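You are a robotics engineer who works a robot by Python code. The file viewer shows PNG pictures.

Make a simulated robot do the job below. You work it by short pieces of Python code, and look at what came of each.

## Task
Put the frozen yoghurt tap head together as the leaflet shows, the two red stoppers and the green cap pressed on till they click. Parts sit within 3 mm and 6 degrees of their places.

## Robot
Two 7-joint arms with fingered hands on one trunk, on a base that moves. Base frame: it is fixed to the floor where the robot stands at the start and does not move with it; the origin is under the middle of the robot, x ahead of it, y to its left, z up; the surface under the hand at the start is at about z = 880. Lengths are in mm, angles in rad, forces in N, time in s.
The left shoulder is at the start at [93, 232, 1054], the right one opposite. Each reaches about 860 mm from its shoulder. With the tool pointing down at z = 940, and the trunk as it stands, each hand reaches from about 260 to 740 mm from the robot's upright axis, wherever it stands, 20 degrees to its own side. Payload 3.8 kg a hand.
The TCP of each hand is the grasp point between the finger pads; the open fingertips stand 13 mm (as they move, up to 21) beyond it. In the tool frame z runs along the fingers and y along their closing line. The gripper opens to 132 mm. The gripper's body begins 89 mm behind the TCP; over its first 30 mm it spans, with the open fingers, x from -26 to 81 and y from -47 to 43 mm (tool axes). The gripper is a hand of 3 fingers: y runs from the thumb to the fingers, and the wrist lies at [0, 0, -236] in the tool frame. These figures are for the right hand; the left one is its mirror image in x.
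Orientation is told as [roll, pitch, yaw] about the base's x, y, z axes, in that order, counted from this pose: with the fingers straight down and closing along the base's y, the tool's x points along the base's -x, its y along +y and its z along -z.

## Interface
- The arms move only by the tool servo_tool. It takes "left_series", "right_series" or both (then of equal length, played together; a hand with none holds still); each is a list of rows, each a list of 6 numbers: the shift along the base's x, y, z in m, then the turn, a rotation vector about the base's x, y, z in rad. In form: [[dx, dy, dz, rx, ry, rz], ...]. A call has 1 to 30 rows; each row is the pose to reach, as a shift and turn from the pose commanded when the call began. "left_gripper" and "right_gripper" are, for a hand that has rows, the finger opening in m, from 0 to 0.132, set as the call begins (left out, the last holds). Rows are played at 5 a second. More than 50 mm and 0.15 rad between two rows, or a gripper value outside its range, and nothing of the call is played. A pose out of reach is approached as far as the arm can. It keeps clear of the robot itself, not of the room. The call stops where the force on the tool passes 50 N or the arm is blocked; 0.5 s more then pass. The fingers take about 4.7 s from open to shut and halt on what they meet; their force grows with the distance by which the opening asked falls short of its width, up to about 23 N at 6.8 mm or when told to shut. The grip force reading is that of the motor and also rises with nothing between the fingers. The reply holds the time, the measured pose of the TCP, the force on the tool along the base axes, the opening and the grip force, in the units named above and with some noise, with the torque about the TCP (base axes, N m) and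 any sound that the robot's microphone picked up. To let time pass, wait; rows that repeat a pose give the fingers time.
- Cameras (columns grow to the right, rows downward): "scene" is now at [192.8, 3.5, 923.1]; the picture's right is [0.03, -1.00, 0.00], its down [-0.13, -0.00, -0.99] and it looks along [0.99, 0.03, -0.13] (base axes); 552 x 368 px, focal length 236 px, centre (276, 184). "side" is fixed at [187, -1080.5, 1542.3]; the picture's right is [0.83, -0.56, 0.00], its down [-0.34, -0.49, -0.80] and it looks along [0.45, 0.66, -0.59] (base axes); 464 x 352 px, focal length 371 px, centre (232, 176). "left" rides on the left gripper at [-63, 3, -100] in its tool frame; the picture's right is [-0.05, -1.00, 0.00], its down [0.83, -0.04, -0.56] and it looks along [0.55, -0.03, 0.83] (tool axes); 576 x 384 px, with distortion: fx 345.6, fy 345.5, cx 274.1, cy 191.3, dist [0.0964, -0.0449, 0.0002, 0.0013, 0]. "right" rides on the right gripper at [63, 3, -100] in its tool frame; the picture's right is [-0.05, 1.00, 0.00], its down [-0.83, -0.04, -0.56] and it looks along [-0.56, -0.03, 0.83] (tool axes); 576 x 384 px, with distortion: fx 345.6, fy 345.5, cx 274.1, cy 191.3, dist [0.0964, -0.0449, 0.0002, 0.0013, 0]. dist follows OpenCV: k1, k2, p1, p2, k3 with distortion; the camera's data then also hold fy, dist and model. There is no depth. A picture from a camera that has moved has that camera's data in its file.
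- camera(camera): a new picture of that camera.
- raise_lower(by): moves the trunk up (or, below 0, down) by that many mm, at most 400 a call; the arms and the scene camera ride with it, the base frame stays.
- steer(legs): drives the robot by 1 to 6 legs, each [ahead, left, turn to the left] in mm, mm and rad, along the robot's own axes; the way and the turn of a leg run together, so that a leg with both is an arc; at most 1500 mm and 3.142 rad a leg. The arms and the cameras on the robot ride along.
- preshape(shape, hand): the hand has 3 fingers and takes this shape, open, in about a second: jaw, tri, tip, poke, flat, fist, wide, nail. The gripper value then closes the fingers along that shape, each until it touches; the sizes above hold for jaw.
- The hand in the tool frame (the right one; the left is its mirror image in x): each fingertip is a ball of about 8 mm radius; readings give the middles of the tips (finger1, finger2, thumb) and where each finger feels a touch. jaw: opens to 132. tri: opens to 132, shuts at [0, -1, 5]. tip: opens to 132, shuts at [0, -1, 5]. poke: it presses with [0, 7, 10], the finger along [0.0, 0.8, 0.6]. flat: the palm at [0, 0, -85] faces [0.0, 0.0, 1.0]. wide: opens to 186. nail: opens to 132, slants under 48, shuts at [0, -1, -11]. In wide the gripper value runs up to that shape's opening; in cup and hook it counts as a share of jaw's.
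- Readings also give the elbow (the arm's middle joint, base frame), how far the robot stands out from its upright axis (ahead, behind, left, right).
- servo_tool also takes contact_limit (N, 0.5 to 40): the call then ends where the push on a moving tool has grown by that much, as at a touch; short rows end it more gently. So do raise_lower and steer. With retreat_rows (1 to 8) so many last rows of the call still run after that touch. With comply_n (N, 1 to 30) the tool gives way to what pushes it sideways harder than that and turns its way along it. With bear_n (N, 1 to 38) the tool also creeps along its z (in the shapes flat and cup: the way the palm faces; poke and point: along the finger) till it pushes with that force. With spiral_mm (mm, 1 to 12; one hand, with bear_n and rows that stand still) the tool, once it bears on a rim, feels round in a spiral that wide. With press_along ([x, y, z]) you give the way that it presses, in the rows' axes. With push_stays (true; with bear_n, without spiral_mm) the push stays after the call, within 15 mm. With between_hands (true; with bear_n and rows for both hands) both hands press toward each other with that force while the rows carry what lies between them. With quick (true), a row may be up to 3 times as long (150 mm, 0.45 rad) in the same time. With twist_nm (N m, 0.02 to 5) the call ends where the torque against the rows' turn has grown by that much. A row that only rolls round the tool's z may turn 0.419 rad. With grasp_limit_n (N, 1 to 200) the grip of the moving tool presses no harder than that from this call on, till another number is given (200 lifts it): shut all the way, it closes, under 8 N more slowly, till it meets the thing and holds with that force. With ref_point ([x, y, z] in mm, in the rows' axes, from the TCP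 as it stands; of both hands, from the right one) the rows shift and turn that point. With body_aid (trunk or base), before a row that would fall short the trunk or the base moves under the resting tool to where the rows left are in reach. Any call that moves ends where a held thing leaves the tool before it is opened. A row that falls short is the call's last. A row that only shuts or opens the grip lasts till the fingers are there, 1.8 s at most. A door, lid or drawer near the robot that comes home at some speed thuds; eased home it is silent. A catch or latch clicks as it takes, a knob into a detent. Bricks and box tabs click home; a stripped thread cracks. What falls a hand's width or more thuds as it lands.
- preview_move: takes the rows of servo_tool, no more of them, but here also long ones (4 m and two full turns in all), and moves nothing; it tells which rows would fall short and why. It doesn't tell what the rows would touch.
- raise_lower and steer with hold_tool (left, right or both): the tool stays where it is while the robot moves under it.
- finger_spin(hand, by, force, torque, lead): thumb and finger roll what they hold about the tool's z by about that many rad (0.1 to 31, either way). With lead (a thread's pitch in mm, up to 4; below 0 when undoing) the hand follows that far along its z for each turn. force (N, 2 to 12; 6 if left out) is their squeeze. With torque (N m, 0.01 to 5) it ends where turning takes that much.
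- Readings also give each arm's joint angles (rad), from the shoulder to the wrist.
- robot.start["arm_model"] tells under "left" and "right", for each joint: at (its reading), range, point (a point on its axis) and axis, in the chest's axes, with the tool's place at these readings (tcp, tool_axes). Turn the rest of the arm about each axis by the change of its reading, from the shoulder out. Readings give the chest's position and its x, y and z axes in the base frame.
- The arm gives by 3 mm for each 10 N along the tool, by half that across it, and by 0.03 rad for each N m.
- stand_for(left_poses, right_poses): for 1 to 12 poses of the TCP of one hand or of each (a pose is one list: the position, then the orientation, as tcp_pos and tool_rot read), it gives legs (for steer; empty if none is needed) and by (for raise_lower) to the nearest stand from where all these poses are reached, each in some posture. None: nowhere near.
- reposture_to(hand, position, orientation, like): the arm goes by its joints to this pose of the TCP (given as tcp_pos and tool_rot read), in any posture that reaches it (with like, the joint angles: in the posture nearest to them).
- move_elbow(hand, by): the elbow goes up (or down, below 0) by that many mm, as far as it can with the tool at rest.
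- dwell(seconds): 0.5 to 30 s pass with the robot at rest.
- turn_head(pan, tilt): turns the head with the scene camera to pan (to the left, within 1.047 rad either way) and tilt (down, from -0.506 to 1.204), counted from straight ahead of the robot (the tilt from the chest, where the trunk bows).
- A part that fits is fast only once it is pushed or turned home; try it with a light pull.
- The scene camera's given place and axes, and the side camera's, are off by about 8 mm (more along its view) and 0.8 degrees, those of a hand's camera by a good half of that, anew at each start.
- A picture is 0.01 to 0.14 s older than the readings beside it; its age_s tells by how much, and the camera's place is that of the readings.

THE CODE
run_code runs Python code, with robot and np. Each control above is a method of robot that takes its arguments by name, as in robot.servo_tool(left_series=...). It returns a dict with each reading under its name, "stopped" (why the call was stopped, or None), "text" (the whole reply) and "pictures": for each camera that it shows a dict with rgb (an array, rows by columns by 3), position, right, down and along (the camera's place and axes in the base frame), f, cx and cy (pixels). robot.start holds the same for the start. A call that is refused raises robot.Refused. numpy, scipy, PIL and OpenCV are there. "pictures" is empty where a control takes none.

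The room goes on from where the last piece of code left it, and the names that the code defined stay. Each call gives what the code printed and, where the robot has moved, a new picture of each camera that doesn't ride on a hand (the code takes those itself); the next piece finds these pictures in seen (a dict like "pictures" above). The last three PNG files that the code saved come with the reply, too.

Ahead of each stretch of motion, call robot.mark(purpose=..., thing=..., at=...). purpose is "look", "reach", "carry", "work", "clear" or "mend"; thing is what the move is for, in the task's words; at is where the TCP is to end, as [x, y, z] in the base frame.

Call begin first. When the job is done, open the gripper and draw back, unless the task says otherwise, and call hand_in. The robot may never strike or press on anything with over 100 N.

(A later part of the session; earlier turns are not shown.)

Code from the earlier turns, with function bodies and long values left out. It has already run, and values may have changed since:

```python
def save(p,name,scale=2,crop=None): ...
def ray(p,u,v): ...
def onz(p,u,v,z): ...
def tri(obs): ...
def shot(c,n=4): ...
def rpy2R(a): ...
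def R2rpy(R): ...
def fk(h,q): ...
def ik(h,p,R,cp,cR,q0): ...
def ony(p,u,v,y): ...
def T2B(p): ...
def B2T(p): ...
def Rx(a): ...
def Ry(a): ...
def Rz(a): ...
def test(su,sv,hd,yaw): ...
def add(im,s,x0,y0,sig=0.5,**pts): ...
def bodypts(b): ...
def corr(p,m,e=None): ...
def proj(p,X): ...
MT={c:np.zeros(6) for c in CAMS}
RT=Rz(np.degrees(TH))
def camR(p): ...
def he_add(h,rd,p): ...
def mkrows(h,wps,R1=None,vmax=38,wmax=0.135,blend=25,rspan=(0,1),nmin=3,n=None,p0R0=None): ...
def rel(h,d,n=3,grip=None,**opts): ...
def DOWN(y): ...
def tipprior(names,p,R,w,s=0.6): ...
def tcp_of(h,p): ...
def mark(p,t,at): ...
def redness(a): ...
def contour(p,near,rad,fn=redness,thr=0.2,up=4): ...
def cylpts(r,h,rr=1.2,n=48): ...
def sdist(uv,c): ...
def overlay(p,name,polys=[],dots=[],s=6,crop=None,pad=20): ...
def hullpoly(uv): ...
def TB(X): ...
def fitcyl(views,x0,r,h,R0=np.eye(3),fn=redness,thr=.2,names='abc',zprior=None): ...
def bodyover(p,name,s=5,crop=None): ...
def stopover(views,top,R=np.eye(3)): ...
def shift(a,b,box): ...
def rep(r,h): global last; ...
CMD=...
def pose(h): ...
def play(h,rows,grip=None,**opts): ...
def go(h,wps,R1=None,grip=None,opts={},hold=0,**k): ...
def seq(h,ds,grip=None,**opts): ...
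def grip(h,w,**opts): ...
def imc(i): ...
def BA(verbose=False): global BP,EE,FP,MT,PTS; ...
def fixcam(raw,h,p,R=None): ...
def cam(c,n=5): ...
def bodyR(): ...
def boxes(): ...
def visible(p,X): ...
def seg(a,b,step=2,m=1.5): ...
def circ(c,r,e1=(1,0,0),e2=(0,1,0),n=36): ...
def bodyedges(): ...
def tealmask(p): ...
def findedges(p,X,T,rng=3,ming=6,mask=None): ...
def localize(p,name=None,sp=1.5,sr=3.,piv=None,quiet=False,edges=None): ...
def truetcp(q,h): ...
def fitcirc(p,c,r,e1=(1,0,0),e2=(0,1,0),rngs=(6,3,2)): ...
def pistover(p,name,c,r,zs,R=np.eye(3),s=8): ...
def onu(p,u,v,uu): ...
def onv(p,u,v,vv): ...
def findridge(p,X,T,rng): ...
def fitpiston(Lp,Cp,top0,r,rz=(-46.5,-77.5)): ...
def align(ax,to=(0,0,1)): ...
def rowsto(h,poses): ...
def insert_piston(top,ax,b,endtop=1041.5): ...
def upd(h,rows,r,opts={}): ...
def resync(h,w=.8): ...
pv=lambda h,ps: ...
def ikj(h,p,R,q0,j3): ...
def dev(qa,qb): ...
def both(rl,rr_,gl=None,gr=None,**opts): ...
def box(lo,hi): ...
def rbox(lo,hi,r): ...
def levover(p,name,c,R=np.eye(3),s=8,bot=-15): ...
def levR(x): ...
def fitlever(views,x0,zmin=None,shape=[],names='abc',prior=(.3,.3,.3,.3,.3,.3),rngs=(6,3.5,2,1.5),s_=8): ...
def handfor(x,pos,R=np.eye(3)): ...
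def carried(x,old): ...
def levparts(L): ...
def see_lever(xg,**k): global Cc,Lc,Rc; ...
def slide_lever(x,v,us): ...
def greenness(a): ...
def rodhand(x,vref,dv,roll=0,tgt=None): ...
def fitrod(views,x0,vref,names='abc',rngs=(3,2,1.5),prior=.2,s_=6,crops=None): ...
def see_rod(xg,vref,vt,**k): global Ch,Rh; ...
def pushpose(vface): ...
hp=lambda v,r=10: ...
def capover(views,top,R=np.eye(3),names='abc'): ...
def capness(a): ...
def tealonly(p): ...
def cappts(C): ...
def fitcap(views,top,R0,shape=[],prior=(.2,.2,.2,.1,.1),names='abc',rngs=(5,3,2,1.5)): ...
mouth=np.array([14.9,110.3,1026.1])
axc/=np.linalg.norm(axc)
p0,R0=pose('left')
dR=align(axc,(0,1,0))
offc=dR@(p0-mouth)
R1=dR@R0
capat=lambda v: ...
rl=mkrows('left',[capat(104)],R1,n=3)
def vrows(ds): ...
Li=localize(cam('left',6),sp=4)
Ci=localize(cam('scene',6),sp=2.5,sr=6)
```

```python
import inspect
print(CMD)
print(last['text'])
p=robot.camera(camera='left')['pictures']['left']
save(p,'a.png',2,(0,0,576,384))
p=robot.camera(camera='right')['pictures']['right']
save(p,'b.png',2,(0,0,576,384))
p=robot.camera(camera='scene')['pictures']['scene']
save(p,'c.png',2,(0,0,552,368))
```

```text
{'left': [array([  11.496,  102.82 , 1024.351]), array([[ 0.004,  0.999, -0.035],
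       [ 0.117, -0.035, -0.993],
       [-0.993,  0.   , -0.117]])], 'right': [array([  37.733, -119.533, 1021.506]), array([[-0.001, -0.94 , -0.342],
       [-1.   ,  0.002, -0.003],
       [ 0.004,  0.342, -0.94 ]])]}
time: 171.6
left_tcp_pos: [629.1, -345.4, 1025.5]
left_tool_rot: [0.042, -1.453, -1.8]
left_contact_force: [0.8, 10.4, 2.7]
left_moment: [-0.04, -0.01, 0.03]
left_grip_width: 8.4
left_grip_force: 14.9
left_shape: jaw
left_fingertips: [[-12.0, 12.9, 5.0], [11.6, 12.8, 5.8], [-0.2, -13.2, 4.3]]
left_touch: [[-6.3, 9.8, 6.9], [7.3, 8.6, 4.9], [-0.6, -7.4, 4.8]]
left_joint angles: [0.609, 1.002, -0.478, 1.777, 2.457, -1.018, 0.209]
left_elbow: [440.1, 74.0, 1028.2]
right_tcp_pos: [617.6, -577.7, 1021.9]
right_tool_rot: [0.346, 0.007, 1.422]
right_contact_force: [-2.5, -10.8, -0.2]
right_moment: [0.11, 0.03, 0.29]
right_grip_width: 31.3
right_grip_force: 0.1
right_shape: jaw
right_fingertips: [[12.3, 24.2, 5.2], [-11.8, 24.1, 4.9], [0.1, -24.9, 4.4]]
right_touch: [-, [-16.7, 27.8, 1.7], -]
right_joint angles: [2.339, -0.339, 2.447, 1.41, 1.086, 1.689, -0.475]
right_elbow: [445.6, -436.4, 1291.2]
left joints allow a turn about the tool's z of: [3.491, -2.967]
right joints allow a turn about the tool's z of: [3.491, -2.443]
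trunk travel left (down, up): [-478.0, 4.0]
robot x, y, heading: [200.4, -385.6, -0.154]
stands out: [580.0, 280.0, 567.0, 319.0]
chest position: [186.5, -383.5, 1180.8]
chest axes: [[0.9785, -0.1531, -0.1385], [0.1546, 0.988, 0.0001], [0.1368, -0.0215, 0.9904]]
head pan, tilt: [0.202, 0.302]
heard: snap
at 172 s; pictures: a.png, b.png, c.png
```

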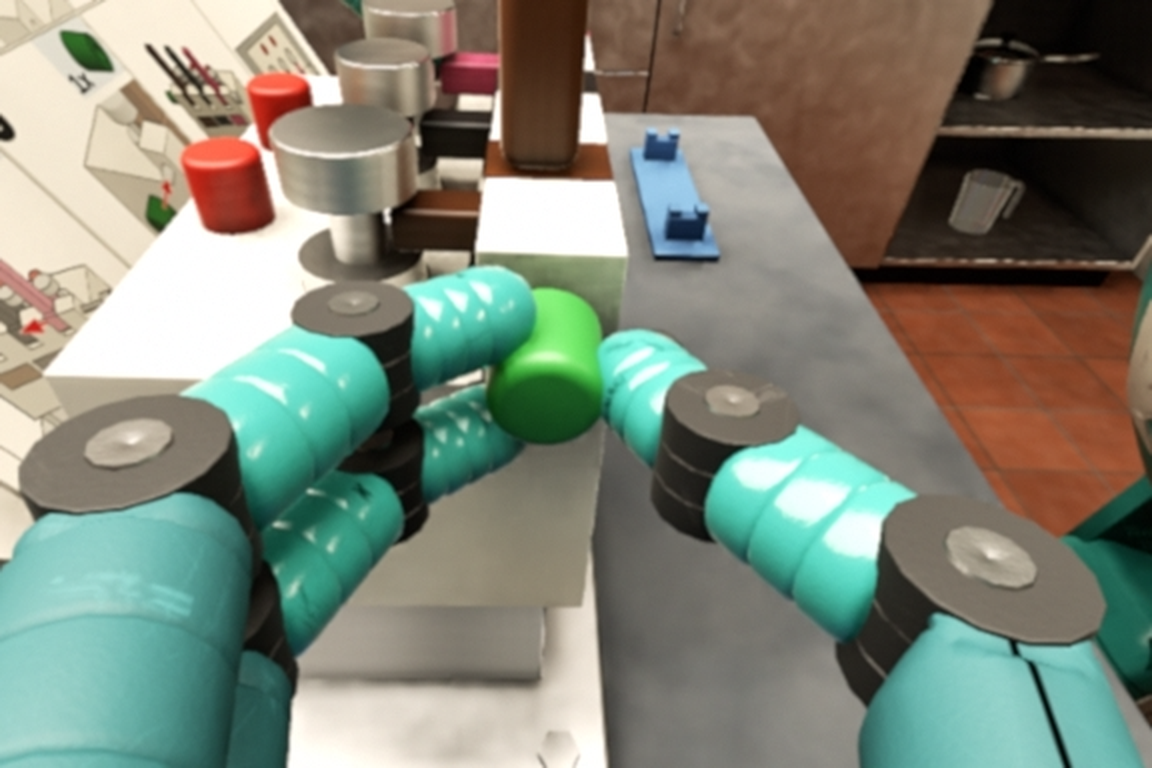

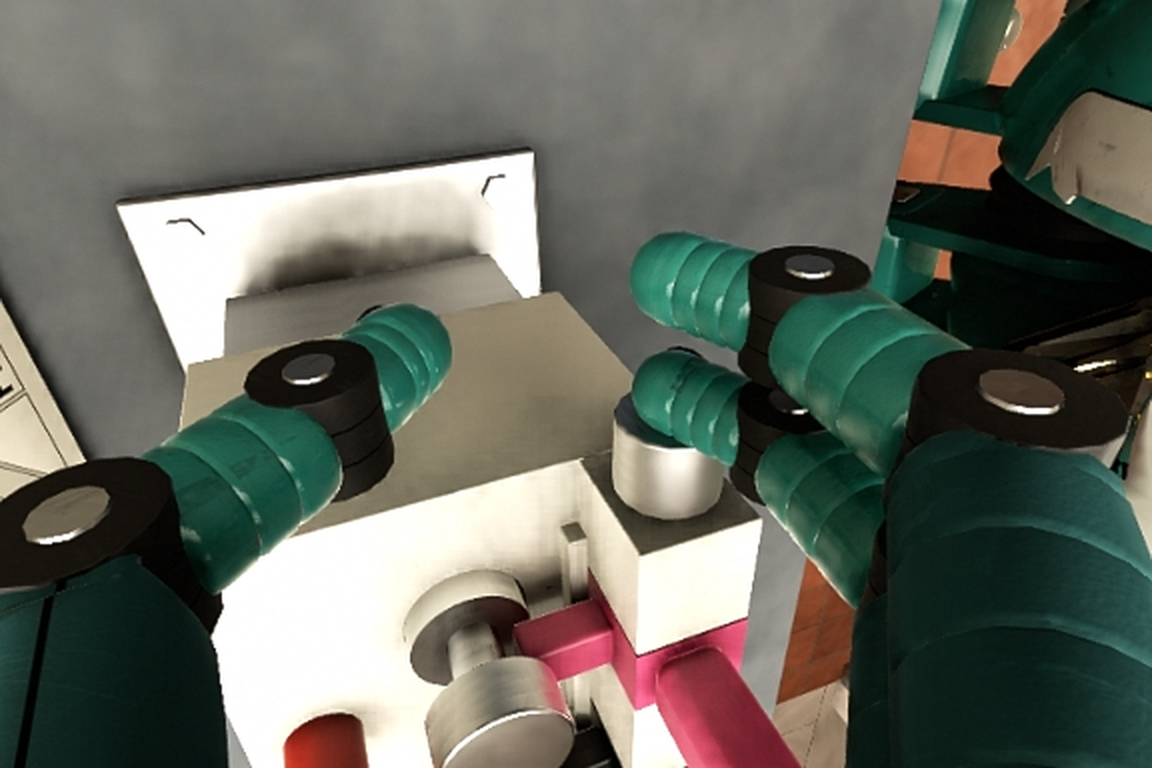

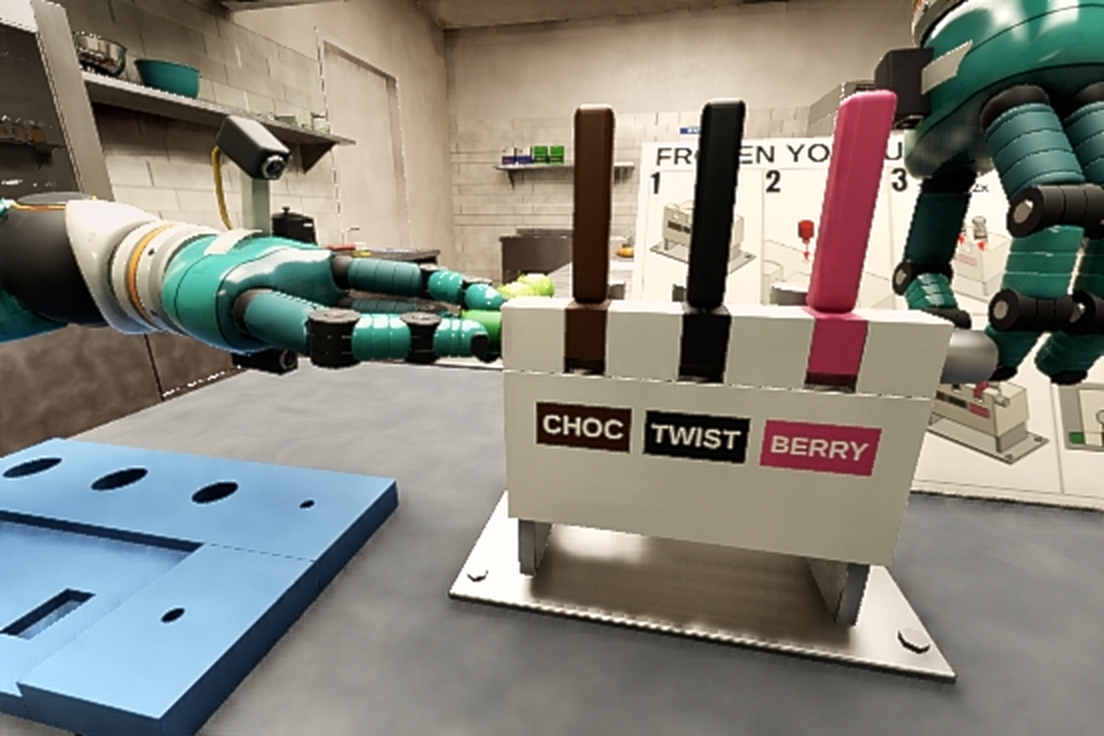

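```python
mark('work','green cap',[11.5,107.6,1024.4])
r=both(vrows([0.8,1.8,2.8,3.6,4.2,4.6,4.6,4.6]),vrows([-1.1,-2.6,-4.2,-5.6,-7,-8,-8,-8]))
p=robot.camera(camera='left')['pictures']['left']
save(p,'a.png',4,(170,60,400,260))
p=robot.camera(camera='right')['pictures']['right']
save(p,'b.png',4,(220,130,450,330))
```

```text
t 173.3 left T [  10.75  107.89 1025.3 ] rpy [  2.06 -83.31 -93.79] F [0.1 0.2 0.5] M [-0.    0.02  0.02] w 8.6 gf 10.7 stop None
   tips [[-12.0, 12.9, 5.0], [12.2, 13.4, 6.2], [-0.2, -13.2, 4.3]] q [0.606, 1.004, -0.475, 1.78, 2.459, -1.021, 0.209]
    ['left_mean force: [-0.1, 0.33, 0.49]', 'left_touch: [[-7.3, 9.9, 5.6], [8.9, 9.3, 5.1], [-0.3, -7.5, 6.0]]', 'right_mean force: [-0.11, -0.08, -0.14]']
t 173.3 right T [  37.98 -127.38 1021.3 ] rpy [19.94  0.29 90.18] F [ 0.1 -0.6 -0.4] M [0.02 0.   0.01] w 30.2 gf 0.1 stop None
   tips [[12.3, 24.2, 5.2], [-12.2, 24.4, 6.1], [0.1, -24.9, 4.4]] q [2.337, -0.333, 2.442, 1.421, 1.087, 1.688, -0.483]
    ['left_mean force: [-0.1, 0.33, 0.49]', 'left_touch: [[-7.3, 9.9, 5.6], [8.9, 9.3, 5.1], [-0.3, -7.5, 6.0]]', 'right_mean force: [-0.11, -0.08, -0.14]']
at 173 s; pictures: scene, side, a.png, b.png
```

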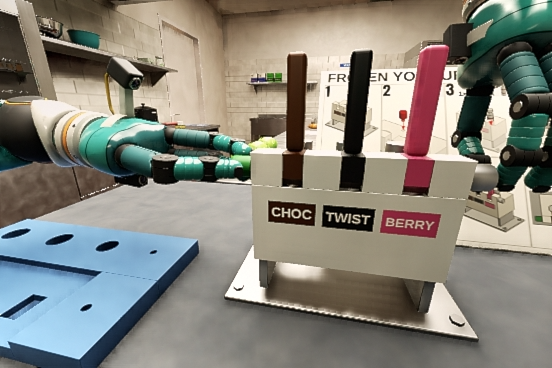

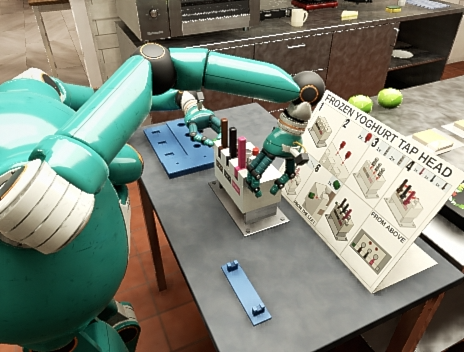

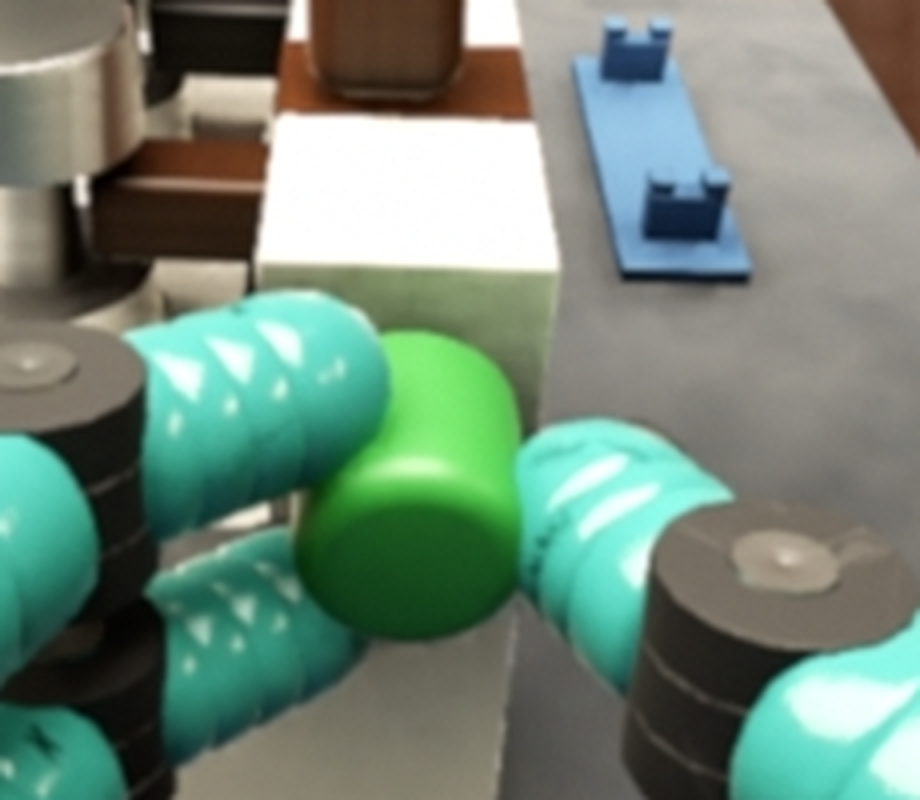

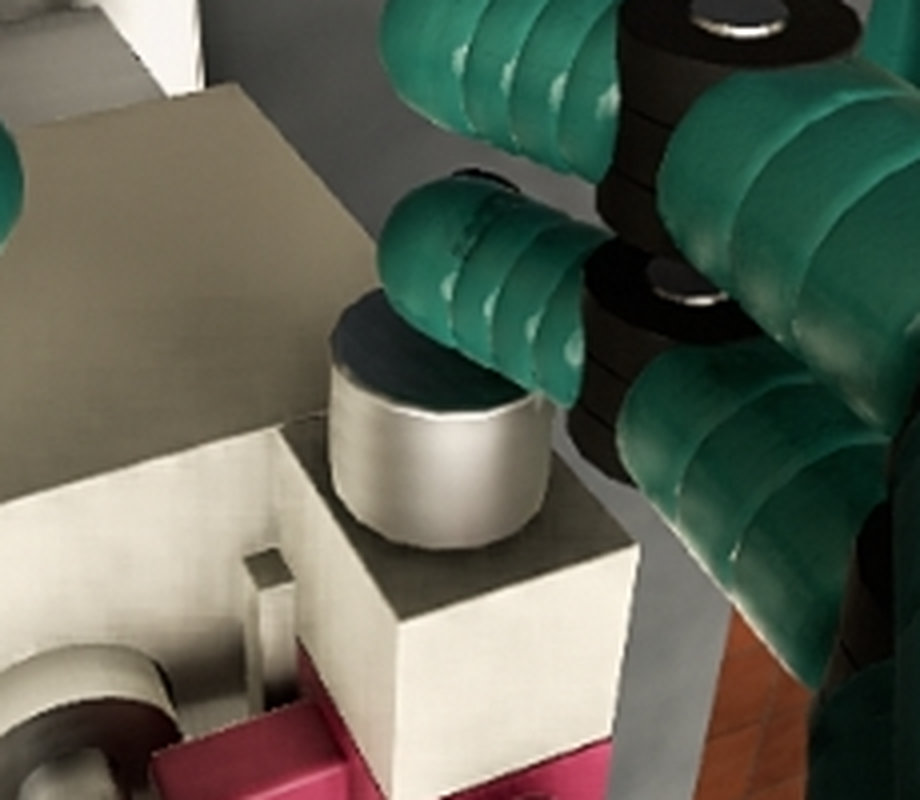

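```python
mark('work','green cap',[11.5,109.0,1024.4])
r=play('left',vrows([0.6,1.2,1.6,1.6,1.6]))
p=robot.camera(camera='left')['pictures']['left']
save(p,'a.png',4,(170,60,400,260))
p=robot.camera(camera='right')['pictures']['right']
save(p,'b.png',4,(220,130,450,330))
```

```text
t 174.4 left T [  11.55  107.92 1023.9 ] rpy [  1.66 -83.25 -93.45] F [-0.6 -1.6  0. ] M [-0.   -0.04 -0.03] w 8.5 gf 10.5 stop None
   tips [[-12.0, 12.9, 5.0], [11.9, 14.1, 6.4], [-0.2, -13.2, 4.3]] q [0.607, 1.004, -0.475, 1.777, 2.459, -1.025, 0.209]
    ['left_mean force: [0.33, -0.96, 0.19]', 'left_touch: [[-6.5, 9.9, 5.1], [8.5, 9.5, 4.3], [0.0, -7.0, 5.3]]', 'right_mean force: [0.05, 0.32, 0.07]']
   cmd [  11.5   109.02 1024.35]
at 174 s; pictures: scene, side, a.png, b.png
```

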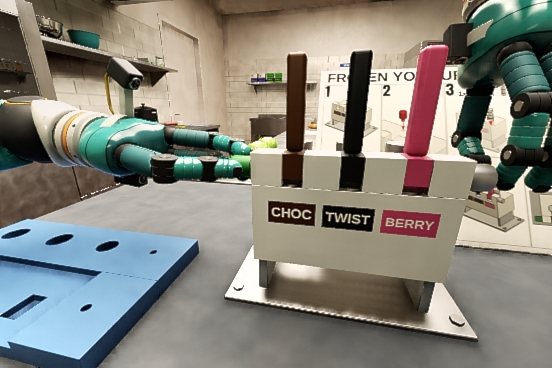

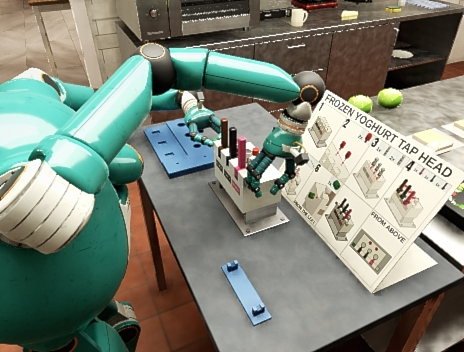

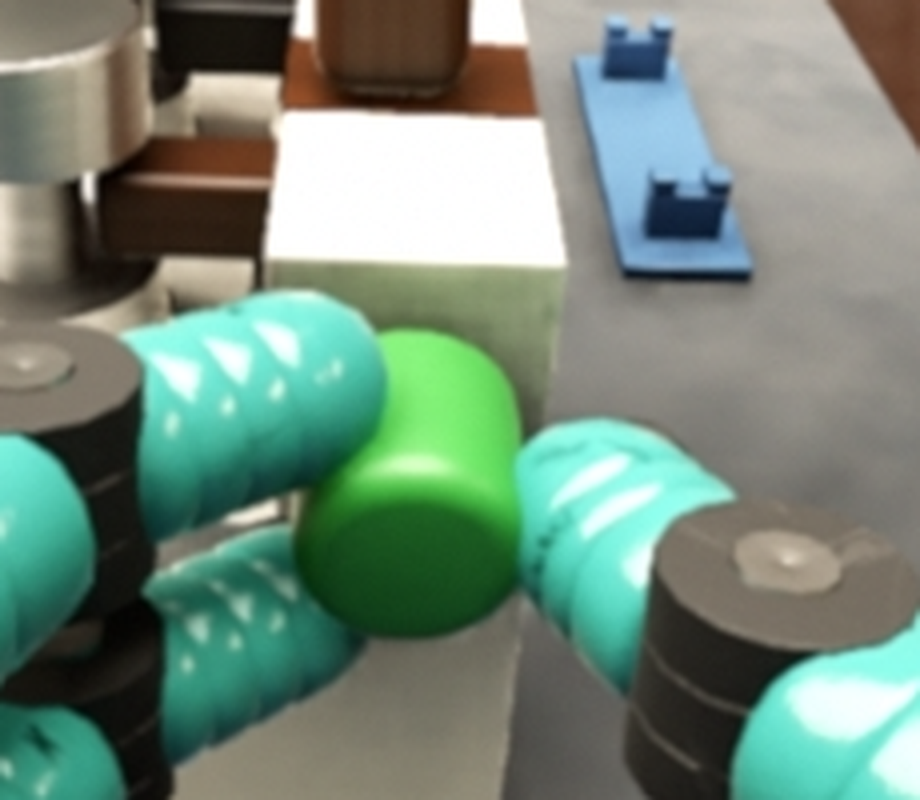

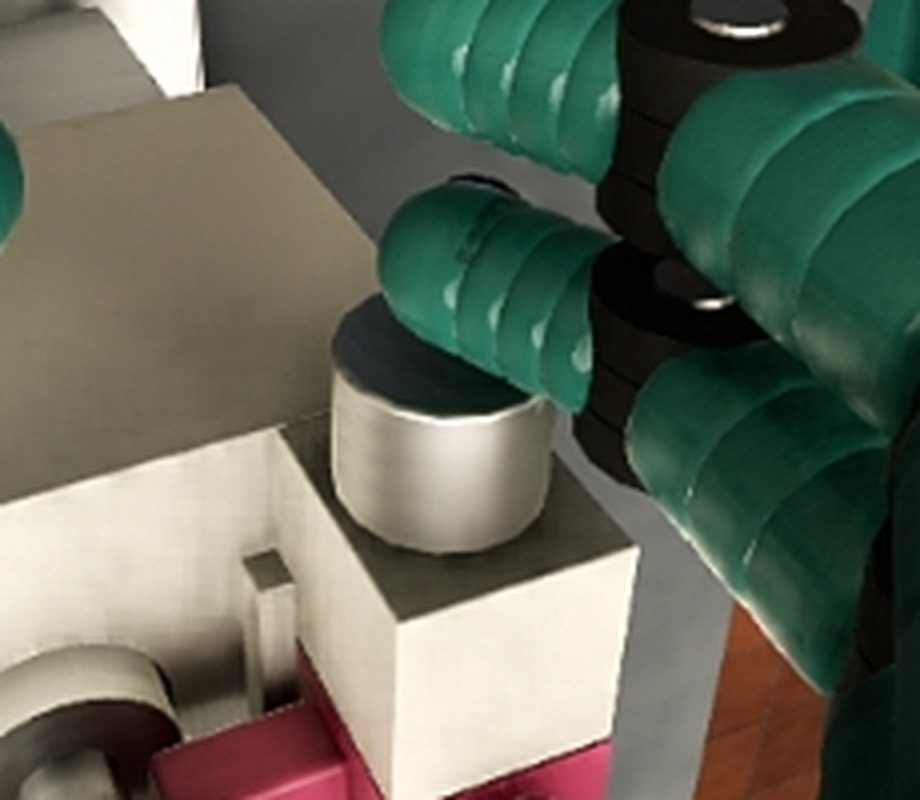

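```python
mark('work','green cap',[11.5,110.1,1024.4])
r=play('left',vrows([0.6,1.1,1.1,1.1]))
p=robot.camera(camera='left')['pictures']['left']
save(p,'a.png',4,(170,60,400,260))
p=robot.camera(camera='right')['pictures']['right']
save(p,'b.png',4,(220,130,450,330))
```

```text
t 175.3 left T [  11.01  108.14 1023.9 ] rpy [  1.72 -83.25 -93.51] F [-0.4 -4.4 -0.5] M [-0.03  0.01  0.04] w 8.4 gf 15.3 stop None
   tips [[-12.0, 12.9, 5.0], [11.9, 14.1, 6.4], [0.0, -11.4, 4.3]] q [0.604, 1.004, -0.473, 1.778, 2.461, -1.026, 0.208]
    ['left_mean force: [-0.24, -3.44, 0.97]', 'left_touch: [[-6.5, 10.2, 5.9], [8.3, 10.1, 5.2], [0.4, -5.4, 4.7]]', 'right_mean force: [0.18, -0.49, -0.1]']
   cmd [  11.5   110.12 1024.35]
at 175 s; pictures: scene, side, a.png, b.png
```

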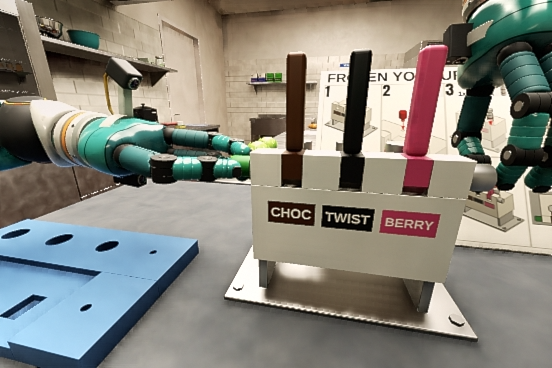

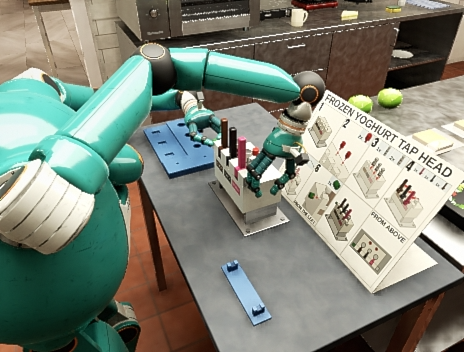

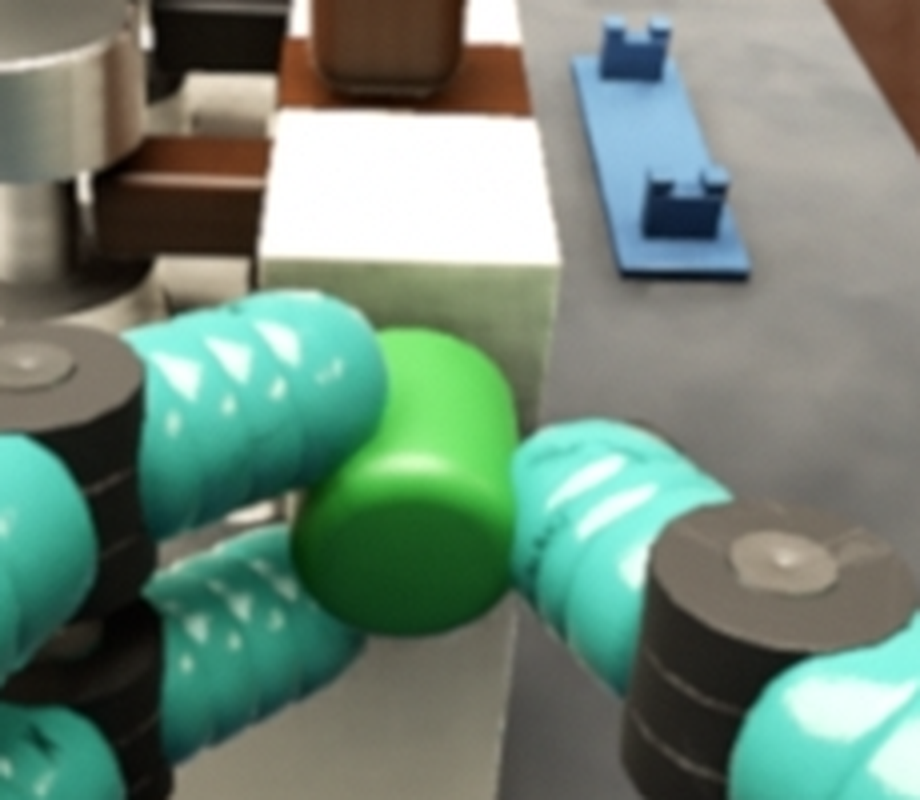

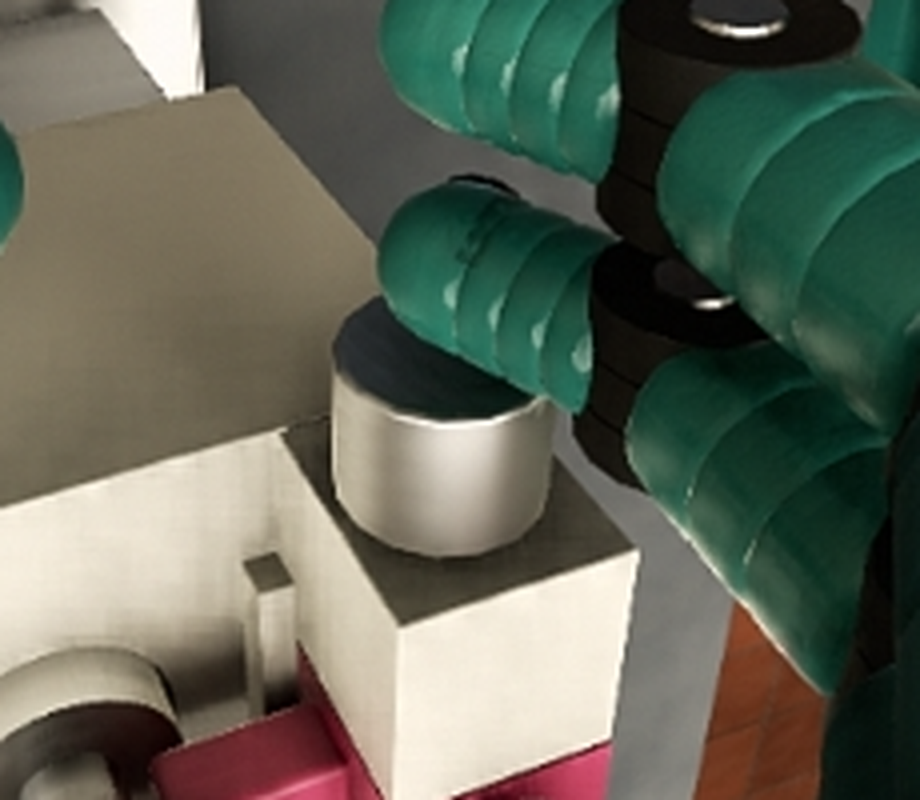

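```python
rl=mkrows('left',[[11.5,150,1028],[11.5,215,1060]],n=9)
rr_=mkrows('right',[[38,-160,1028],[45,-235,1075]],n=9)
print(robot.preview_move(left_series=rl,right_series=rr_)['text'])
```

```text
every row is in reach
left fingertips at the last pose, as now bent (base frame): [[657.0, -248.0, 1072.0], [658.0, -246.0, 1048.0], [633.0, -240.0, 1060.0]]
right fingertips at the last pose, as now bent (base frame): [[581.0, -697.0, 1079.0], [585.0, -673.0, 1079.0], [629.0, -692.0, 1063.0]]
at 175 s; pictures: scene, side
```

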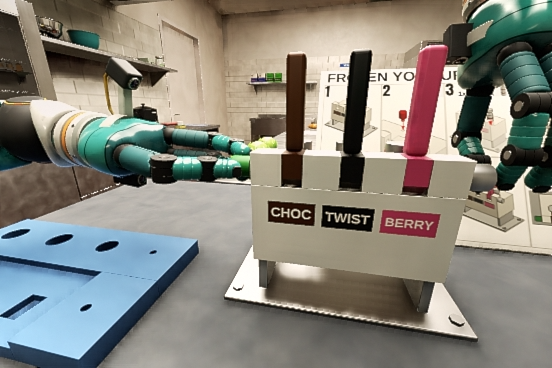

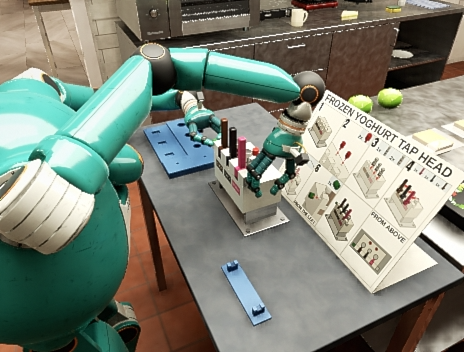

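```python
mark('clear','green cap',[11.5,215,1060])
r=grip('left',34)
if r['left_grip_width']>26 and not r['stopped']:
    rl=mkrows('left',[[11.5,150,1028],[11.5,215,1060]],n=9)
    rr_=mkrows('right',[[38,-160,1028],[45,-235,1075]],n=9)
    r=both(rl,rr_,gl=70,gr=70)
p=cam('left',4); save(p,'a.png',2)
p=cam('right',4); save(p,'b.png',2)
p=cam('scene',4); save(p,'c.png',3,(190,20,552,350))
```

```text
t 176.5 left T [  10.09  110.11 1024.7 ] rpy [  1.6  -83.14 -93.39] F [ 0.1 -0.3 -0.3] M [-0.01 -0.02 -0.02] w 36.3 gf 0.0 stop None
   tips [[-12.6, 25.5, 5.3], [12.0, 25.4, 4.4], [0.1, -25.6, 4.0]] q [0.602, 1.007, -0.469, 1.777, 2.463, -1.028, 0.206]
    ['left_mean force: [-0.01, -1.49, 0.38]', 'right_mean force: [0.09, -0.13, 0.0]']
   cmd [  11.5   110.12 1024.35]
t 178.7 left T [  10.36  215.1  1061.4 ] rpy [  1.55 -83.37 -93.22] F [-0.   0.1 -1. ] M [ 0.02 -0.02  0.04] w 68.4 gf 0.1 stop None
   tips [[-11.3, 43.6, 4.1], [11.9, 43.0, 5.9], [-0.2, -42.7, 4.3]] q [0.501, 1.082, -0.204, 1.639, 2.532, -1.328, 0.22]
t 178.7 right T [  45.42 -234.36 1074.3 ] rpy [20.05  0.34 90.01] F [ 0.8 -0.4  0.4] M [ 0.01 -0.02  0.02] w 68.9 gf 0.1 stop None
   tips [[12.5, 42.0, 6.2], [-11.5, 42.4, 4.7], [-0.6, -44.2, 4.6]] q [2.307, -0.119, 2.32, 1.407, 0.941, 1.719, -0.682]
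at 179 s; pictures: scene, side, a.png, b.png, c.png
```

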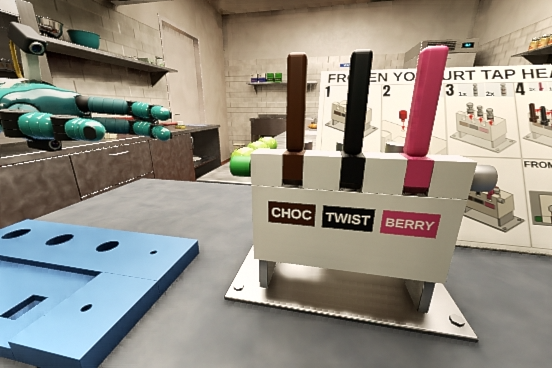

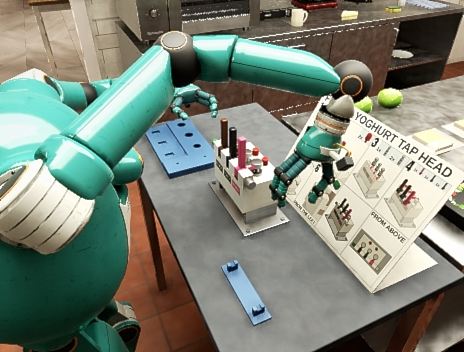

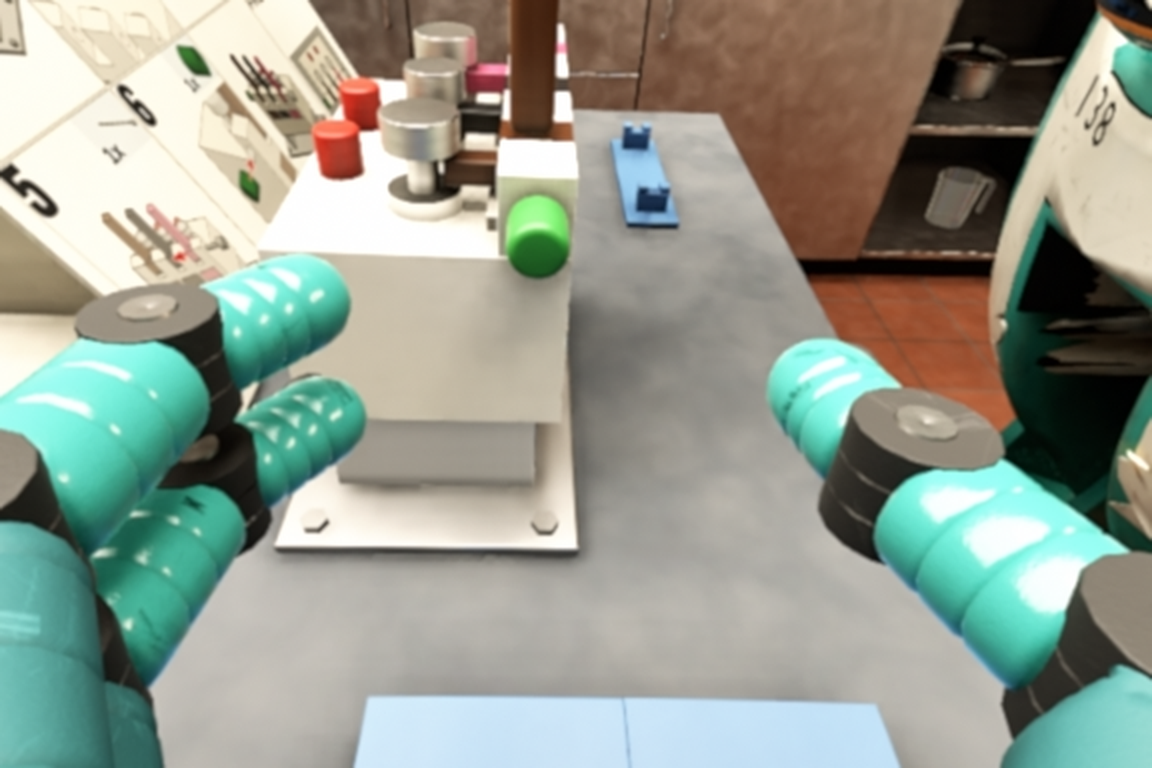

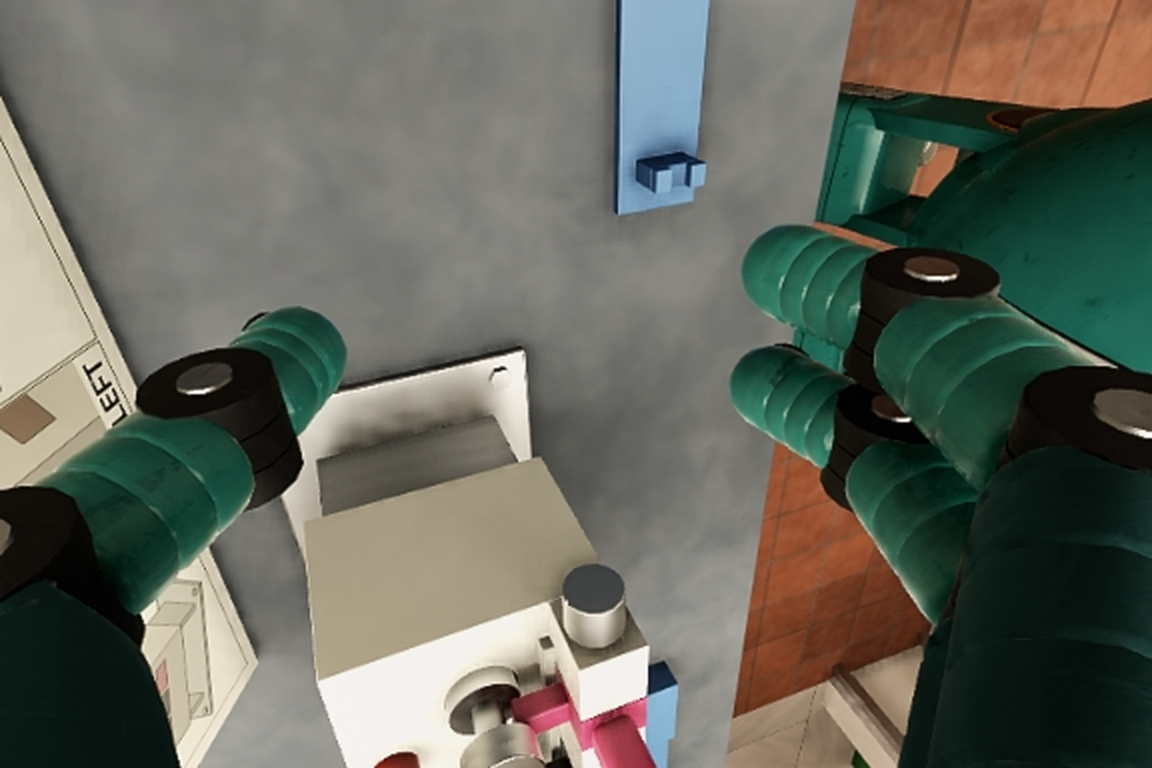

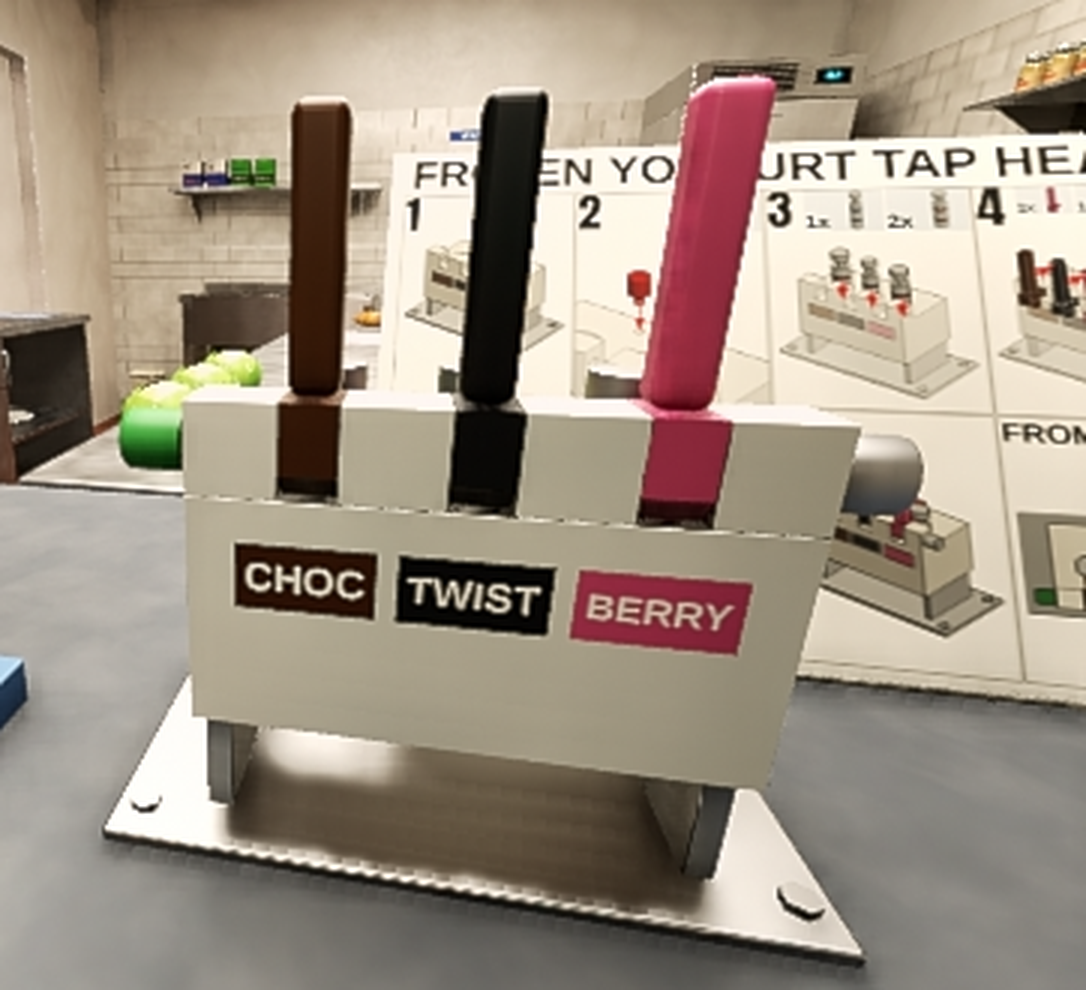

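```python
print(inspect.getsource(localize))
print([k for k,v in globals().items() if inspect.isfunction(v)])
pl=cam('left',6); save(pl,'a.png',6,(140,0,310,150))
ps=cam('side',8) if 'side' in MT else shot('side',8)
save(ps,'b.png',9,(195,105,300,215))
pr=cam('right',6); save(pr,'c.png',6,(170,260,350,384))
```

```text
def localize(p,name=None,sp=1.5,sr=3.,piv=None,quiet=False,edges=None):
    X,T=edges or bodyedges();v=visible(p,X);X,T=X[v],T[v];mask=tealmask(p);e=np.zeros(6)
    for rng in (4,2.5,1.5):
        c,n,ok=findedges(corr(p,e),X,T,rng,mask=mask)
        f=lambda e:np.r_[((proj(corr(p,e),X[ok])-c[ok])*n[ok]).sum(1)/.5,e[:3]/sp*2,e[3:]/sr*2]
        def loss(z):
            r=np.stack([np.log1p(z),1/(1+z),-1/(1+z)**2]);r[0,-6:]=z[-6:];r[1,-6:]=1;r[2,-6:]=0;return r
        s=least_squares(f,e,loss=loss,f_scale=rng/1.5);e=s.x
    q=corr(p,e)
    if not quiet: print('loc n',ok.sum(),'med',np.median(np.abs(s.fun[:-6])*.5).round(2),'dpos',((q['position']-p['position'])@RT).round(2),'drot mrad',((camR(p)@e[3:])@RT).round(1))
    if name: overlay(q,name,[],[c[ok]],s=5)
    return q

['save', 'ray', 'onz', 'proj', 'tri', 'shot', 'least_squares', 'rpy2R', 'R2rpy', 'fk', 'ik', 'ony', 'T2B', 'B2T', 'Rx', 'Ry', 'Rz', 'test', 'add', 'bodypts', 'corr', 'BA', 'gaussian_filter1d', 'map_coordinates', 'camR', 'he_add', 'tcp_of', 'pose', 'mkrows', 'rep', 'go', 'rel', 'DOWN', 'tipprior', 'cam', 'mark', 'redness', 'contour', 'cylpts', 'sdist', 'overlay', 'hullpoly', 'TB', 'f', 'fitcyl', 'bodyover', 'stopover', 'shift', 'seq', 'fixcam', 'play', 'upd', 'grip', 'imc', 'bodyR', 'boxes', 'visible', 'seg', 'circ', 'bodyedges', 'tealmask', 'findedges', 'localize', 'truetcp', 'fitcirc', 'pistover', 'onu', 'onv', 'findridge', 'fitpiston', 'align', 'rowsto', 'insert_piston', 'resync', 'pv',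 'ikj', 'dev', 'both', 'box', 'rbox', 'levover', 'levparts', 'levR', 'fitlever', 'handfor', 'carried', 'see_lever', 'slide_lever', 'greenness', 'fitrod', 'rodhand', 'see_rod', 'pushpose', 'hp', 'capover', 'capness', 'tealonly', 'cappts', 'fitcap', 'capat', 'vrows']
at 179 s; pictures: a.png, b.png, c.png
```

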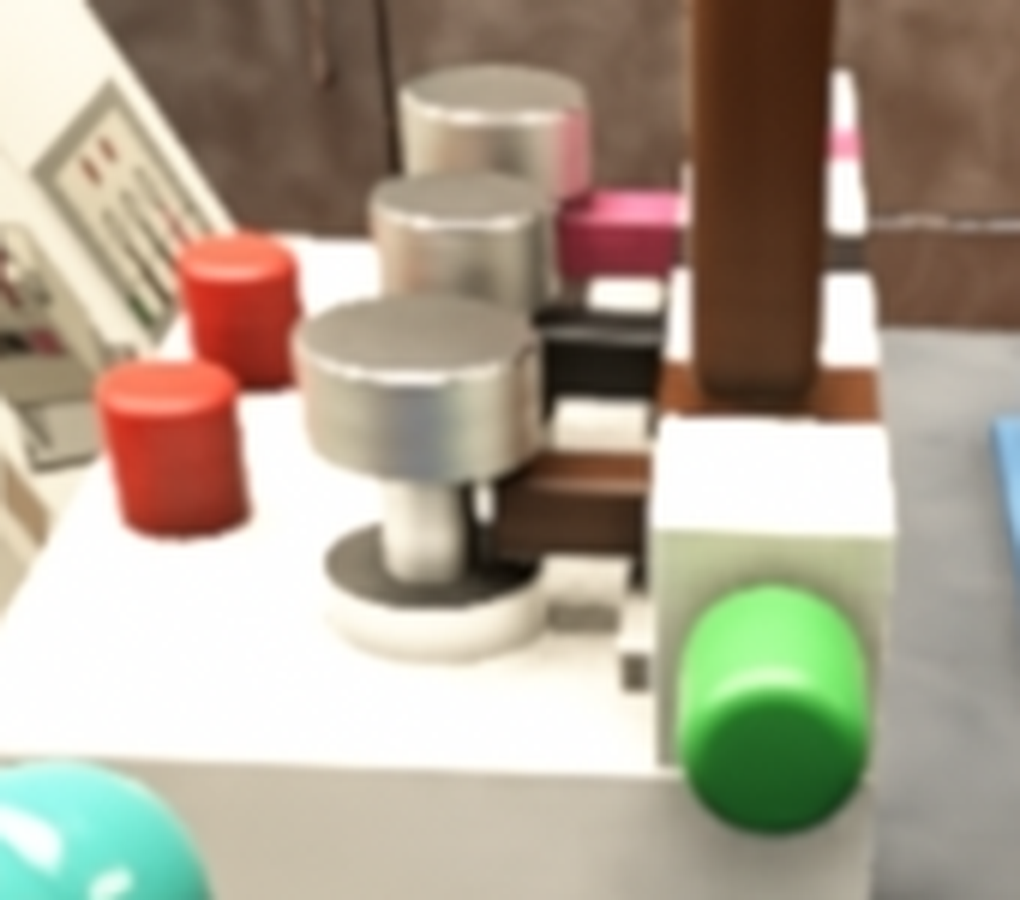

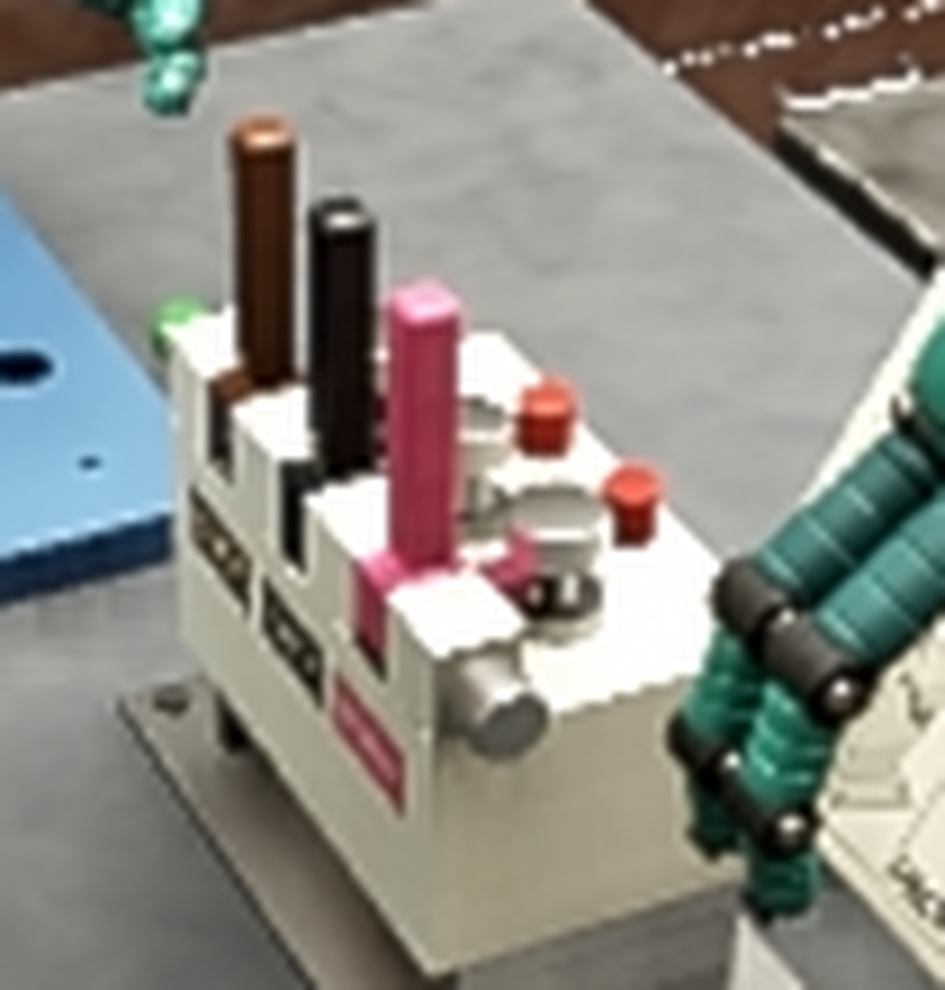

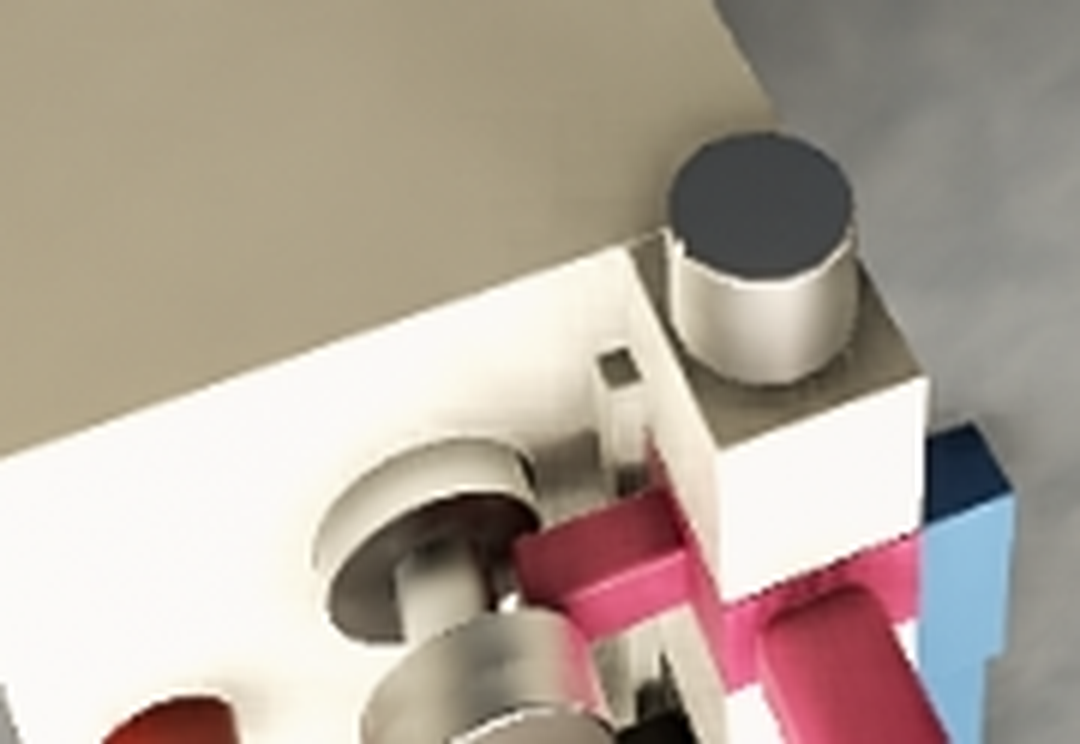

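Request:
hand_in()

```text
Handed in.
```

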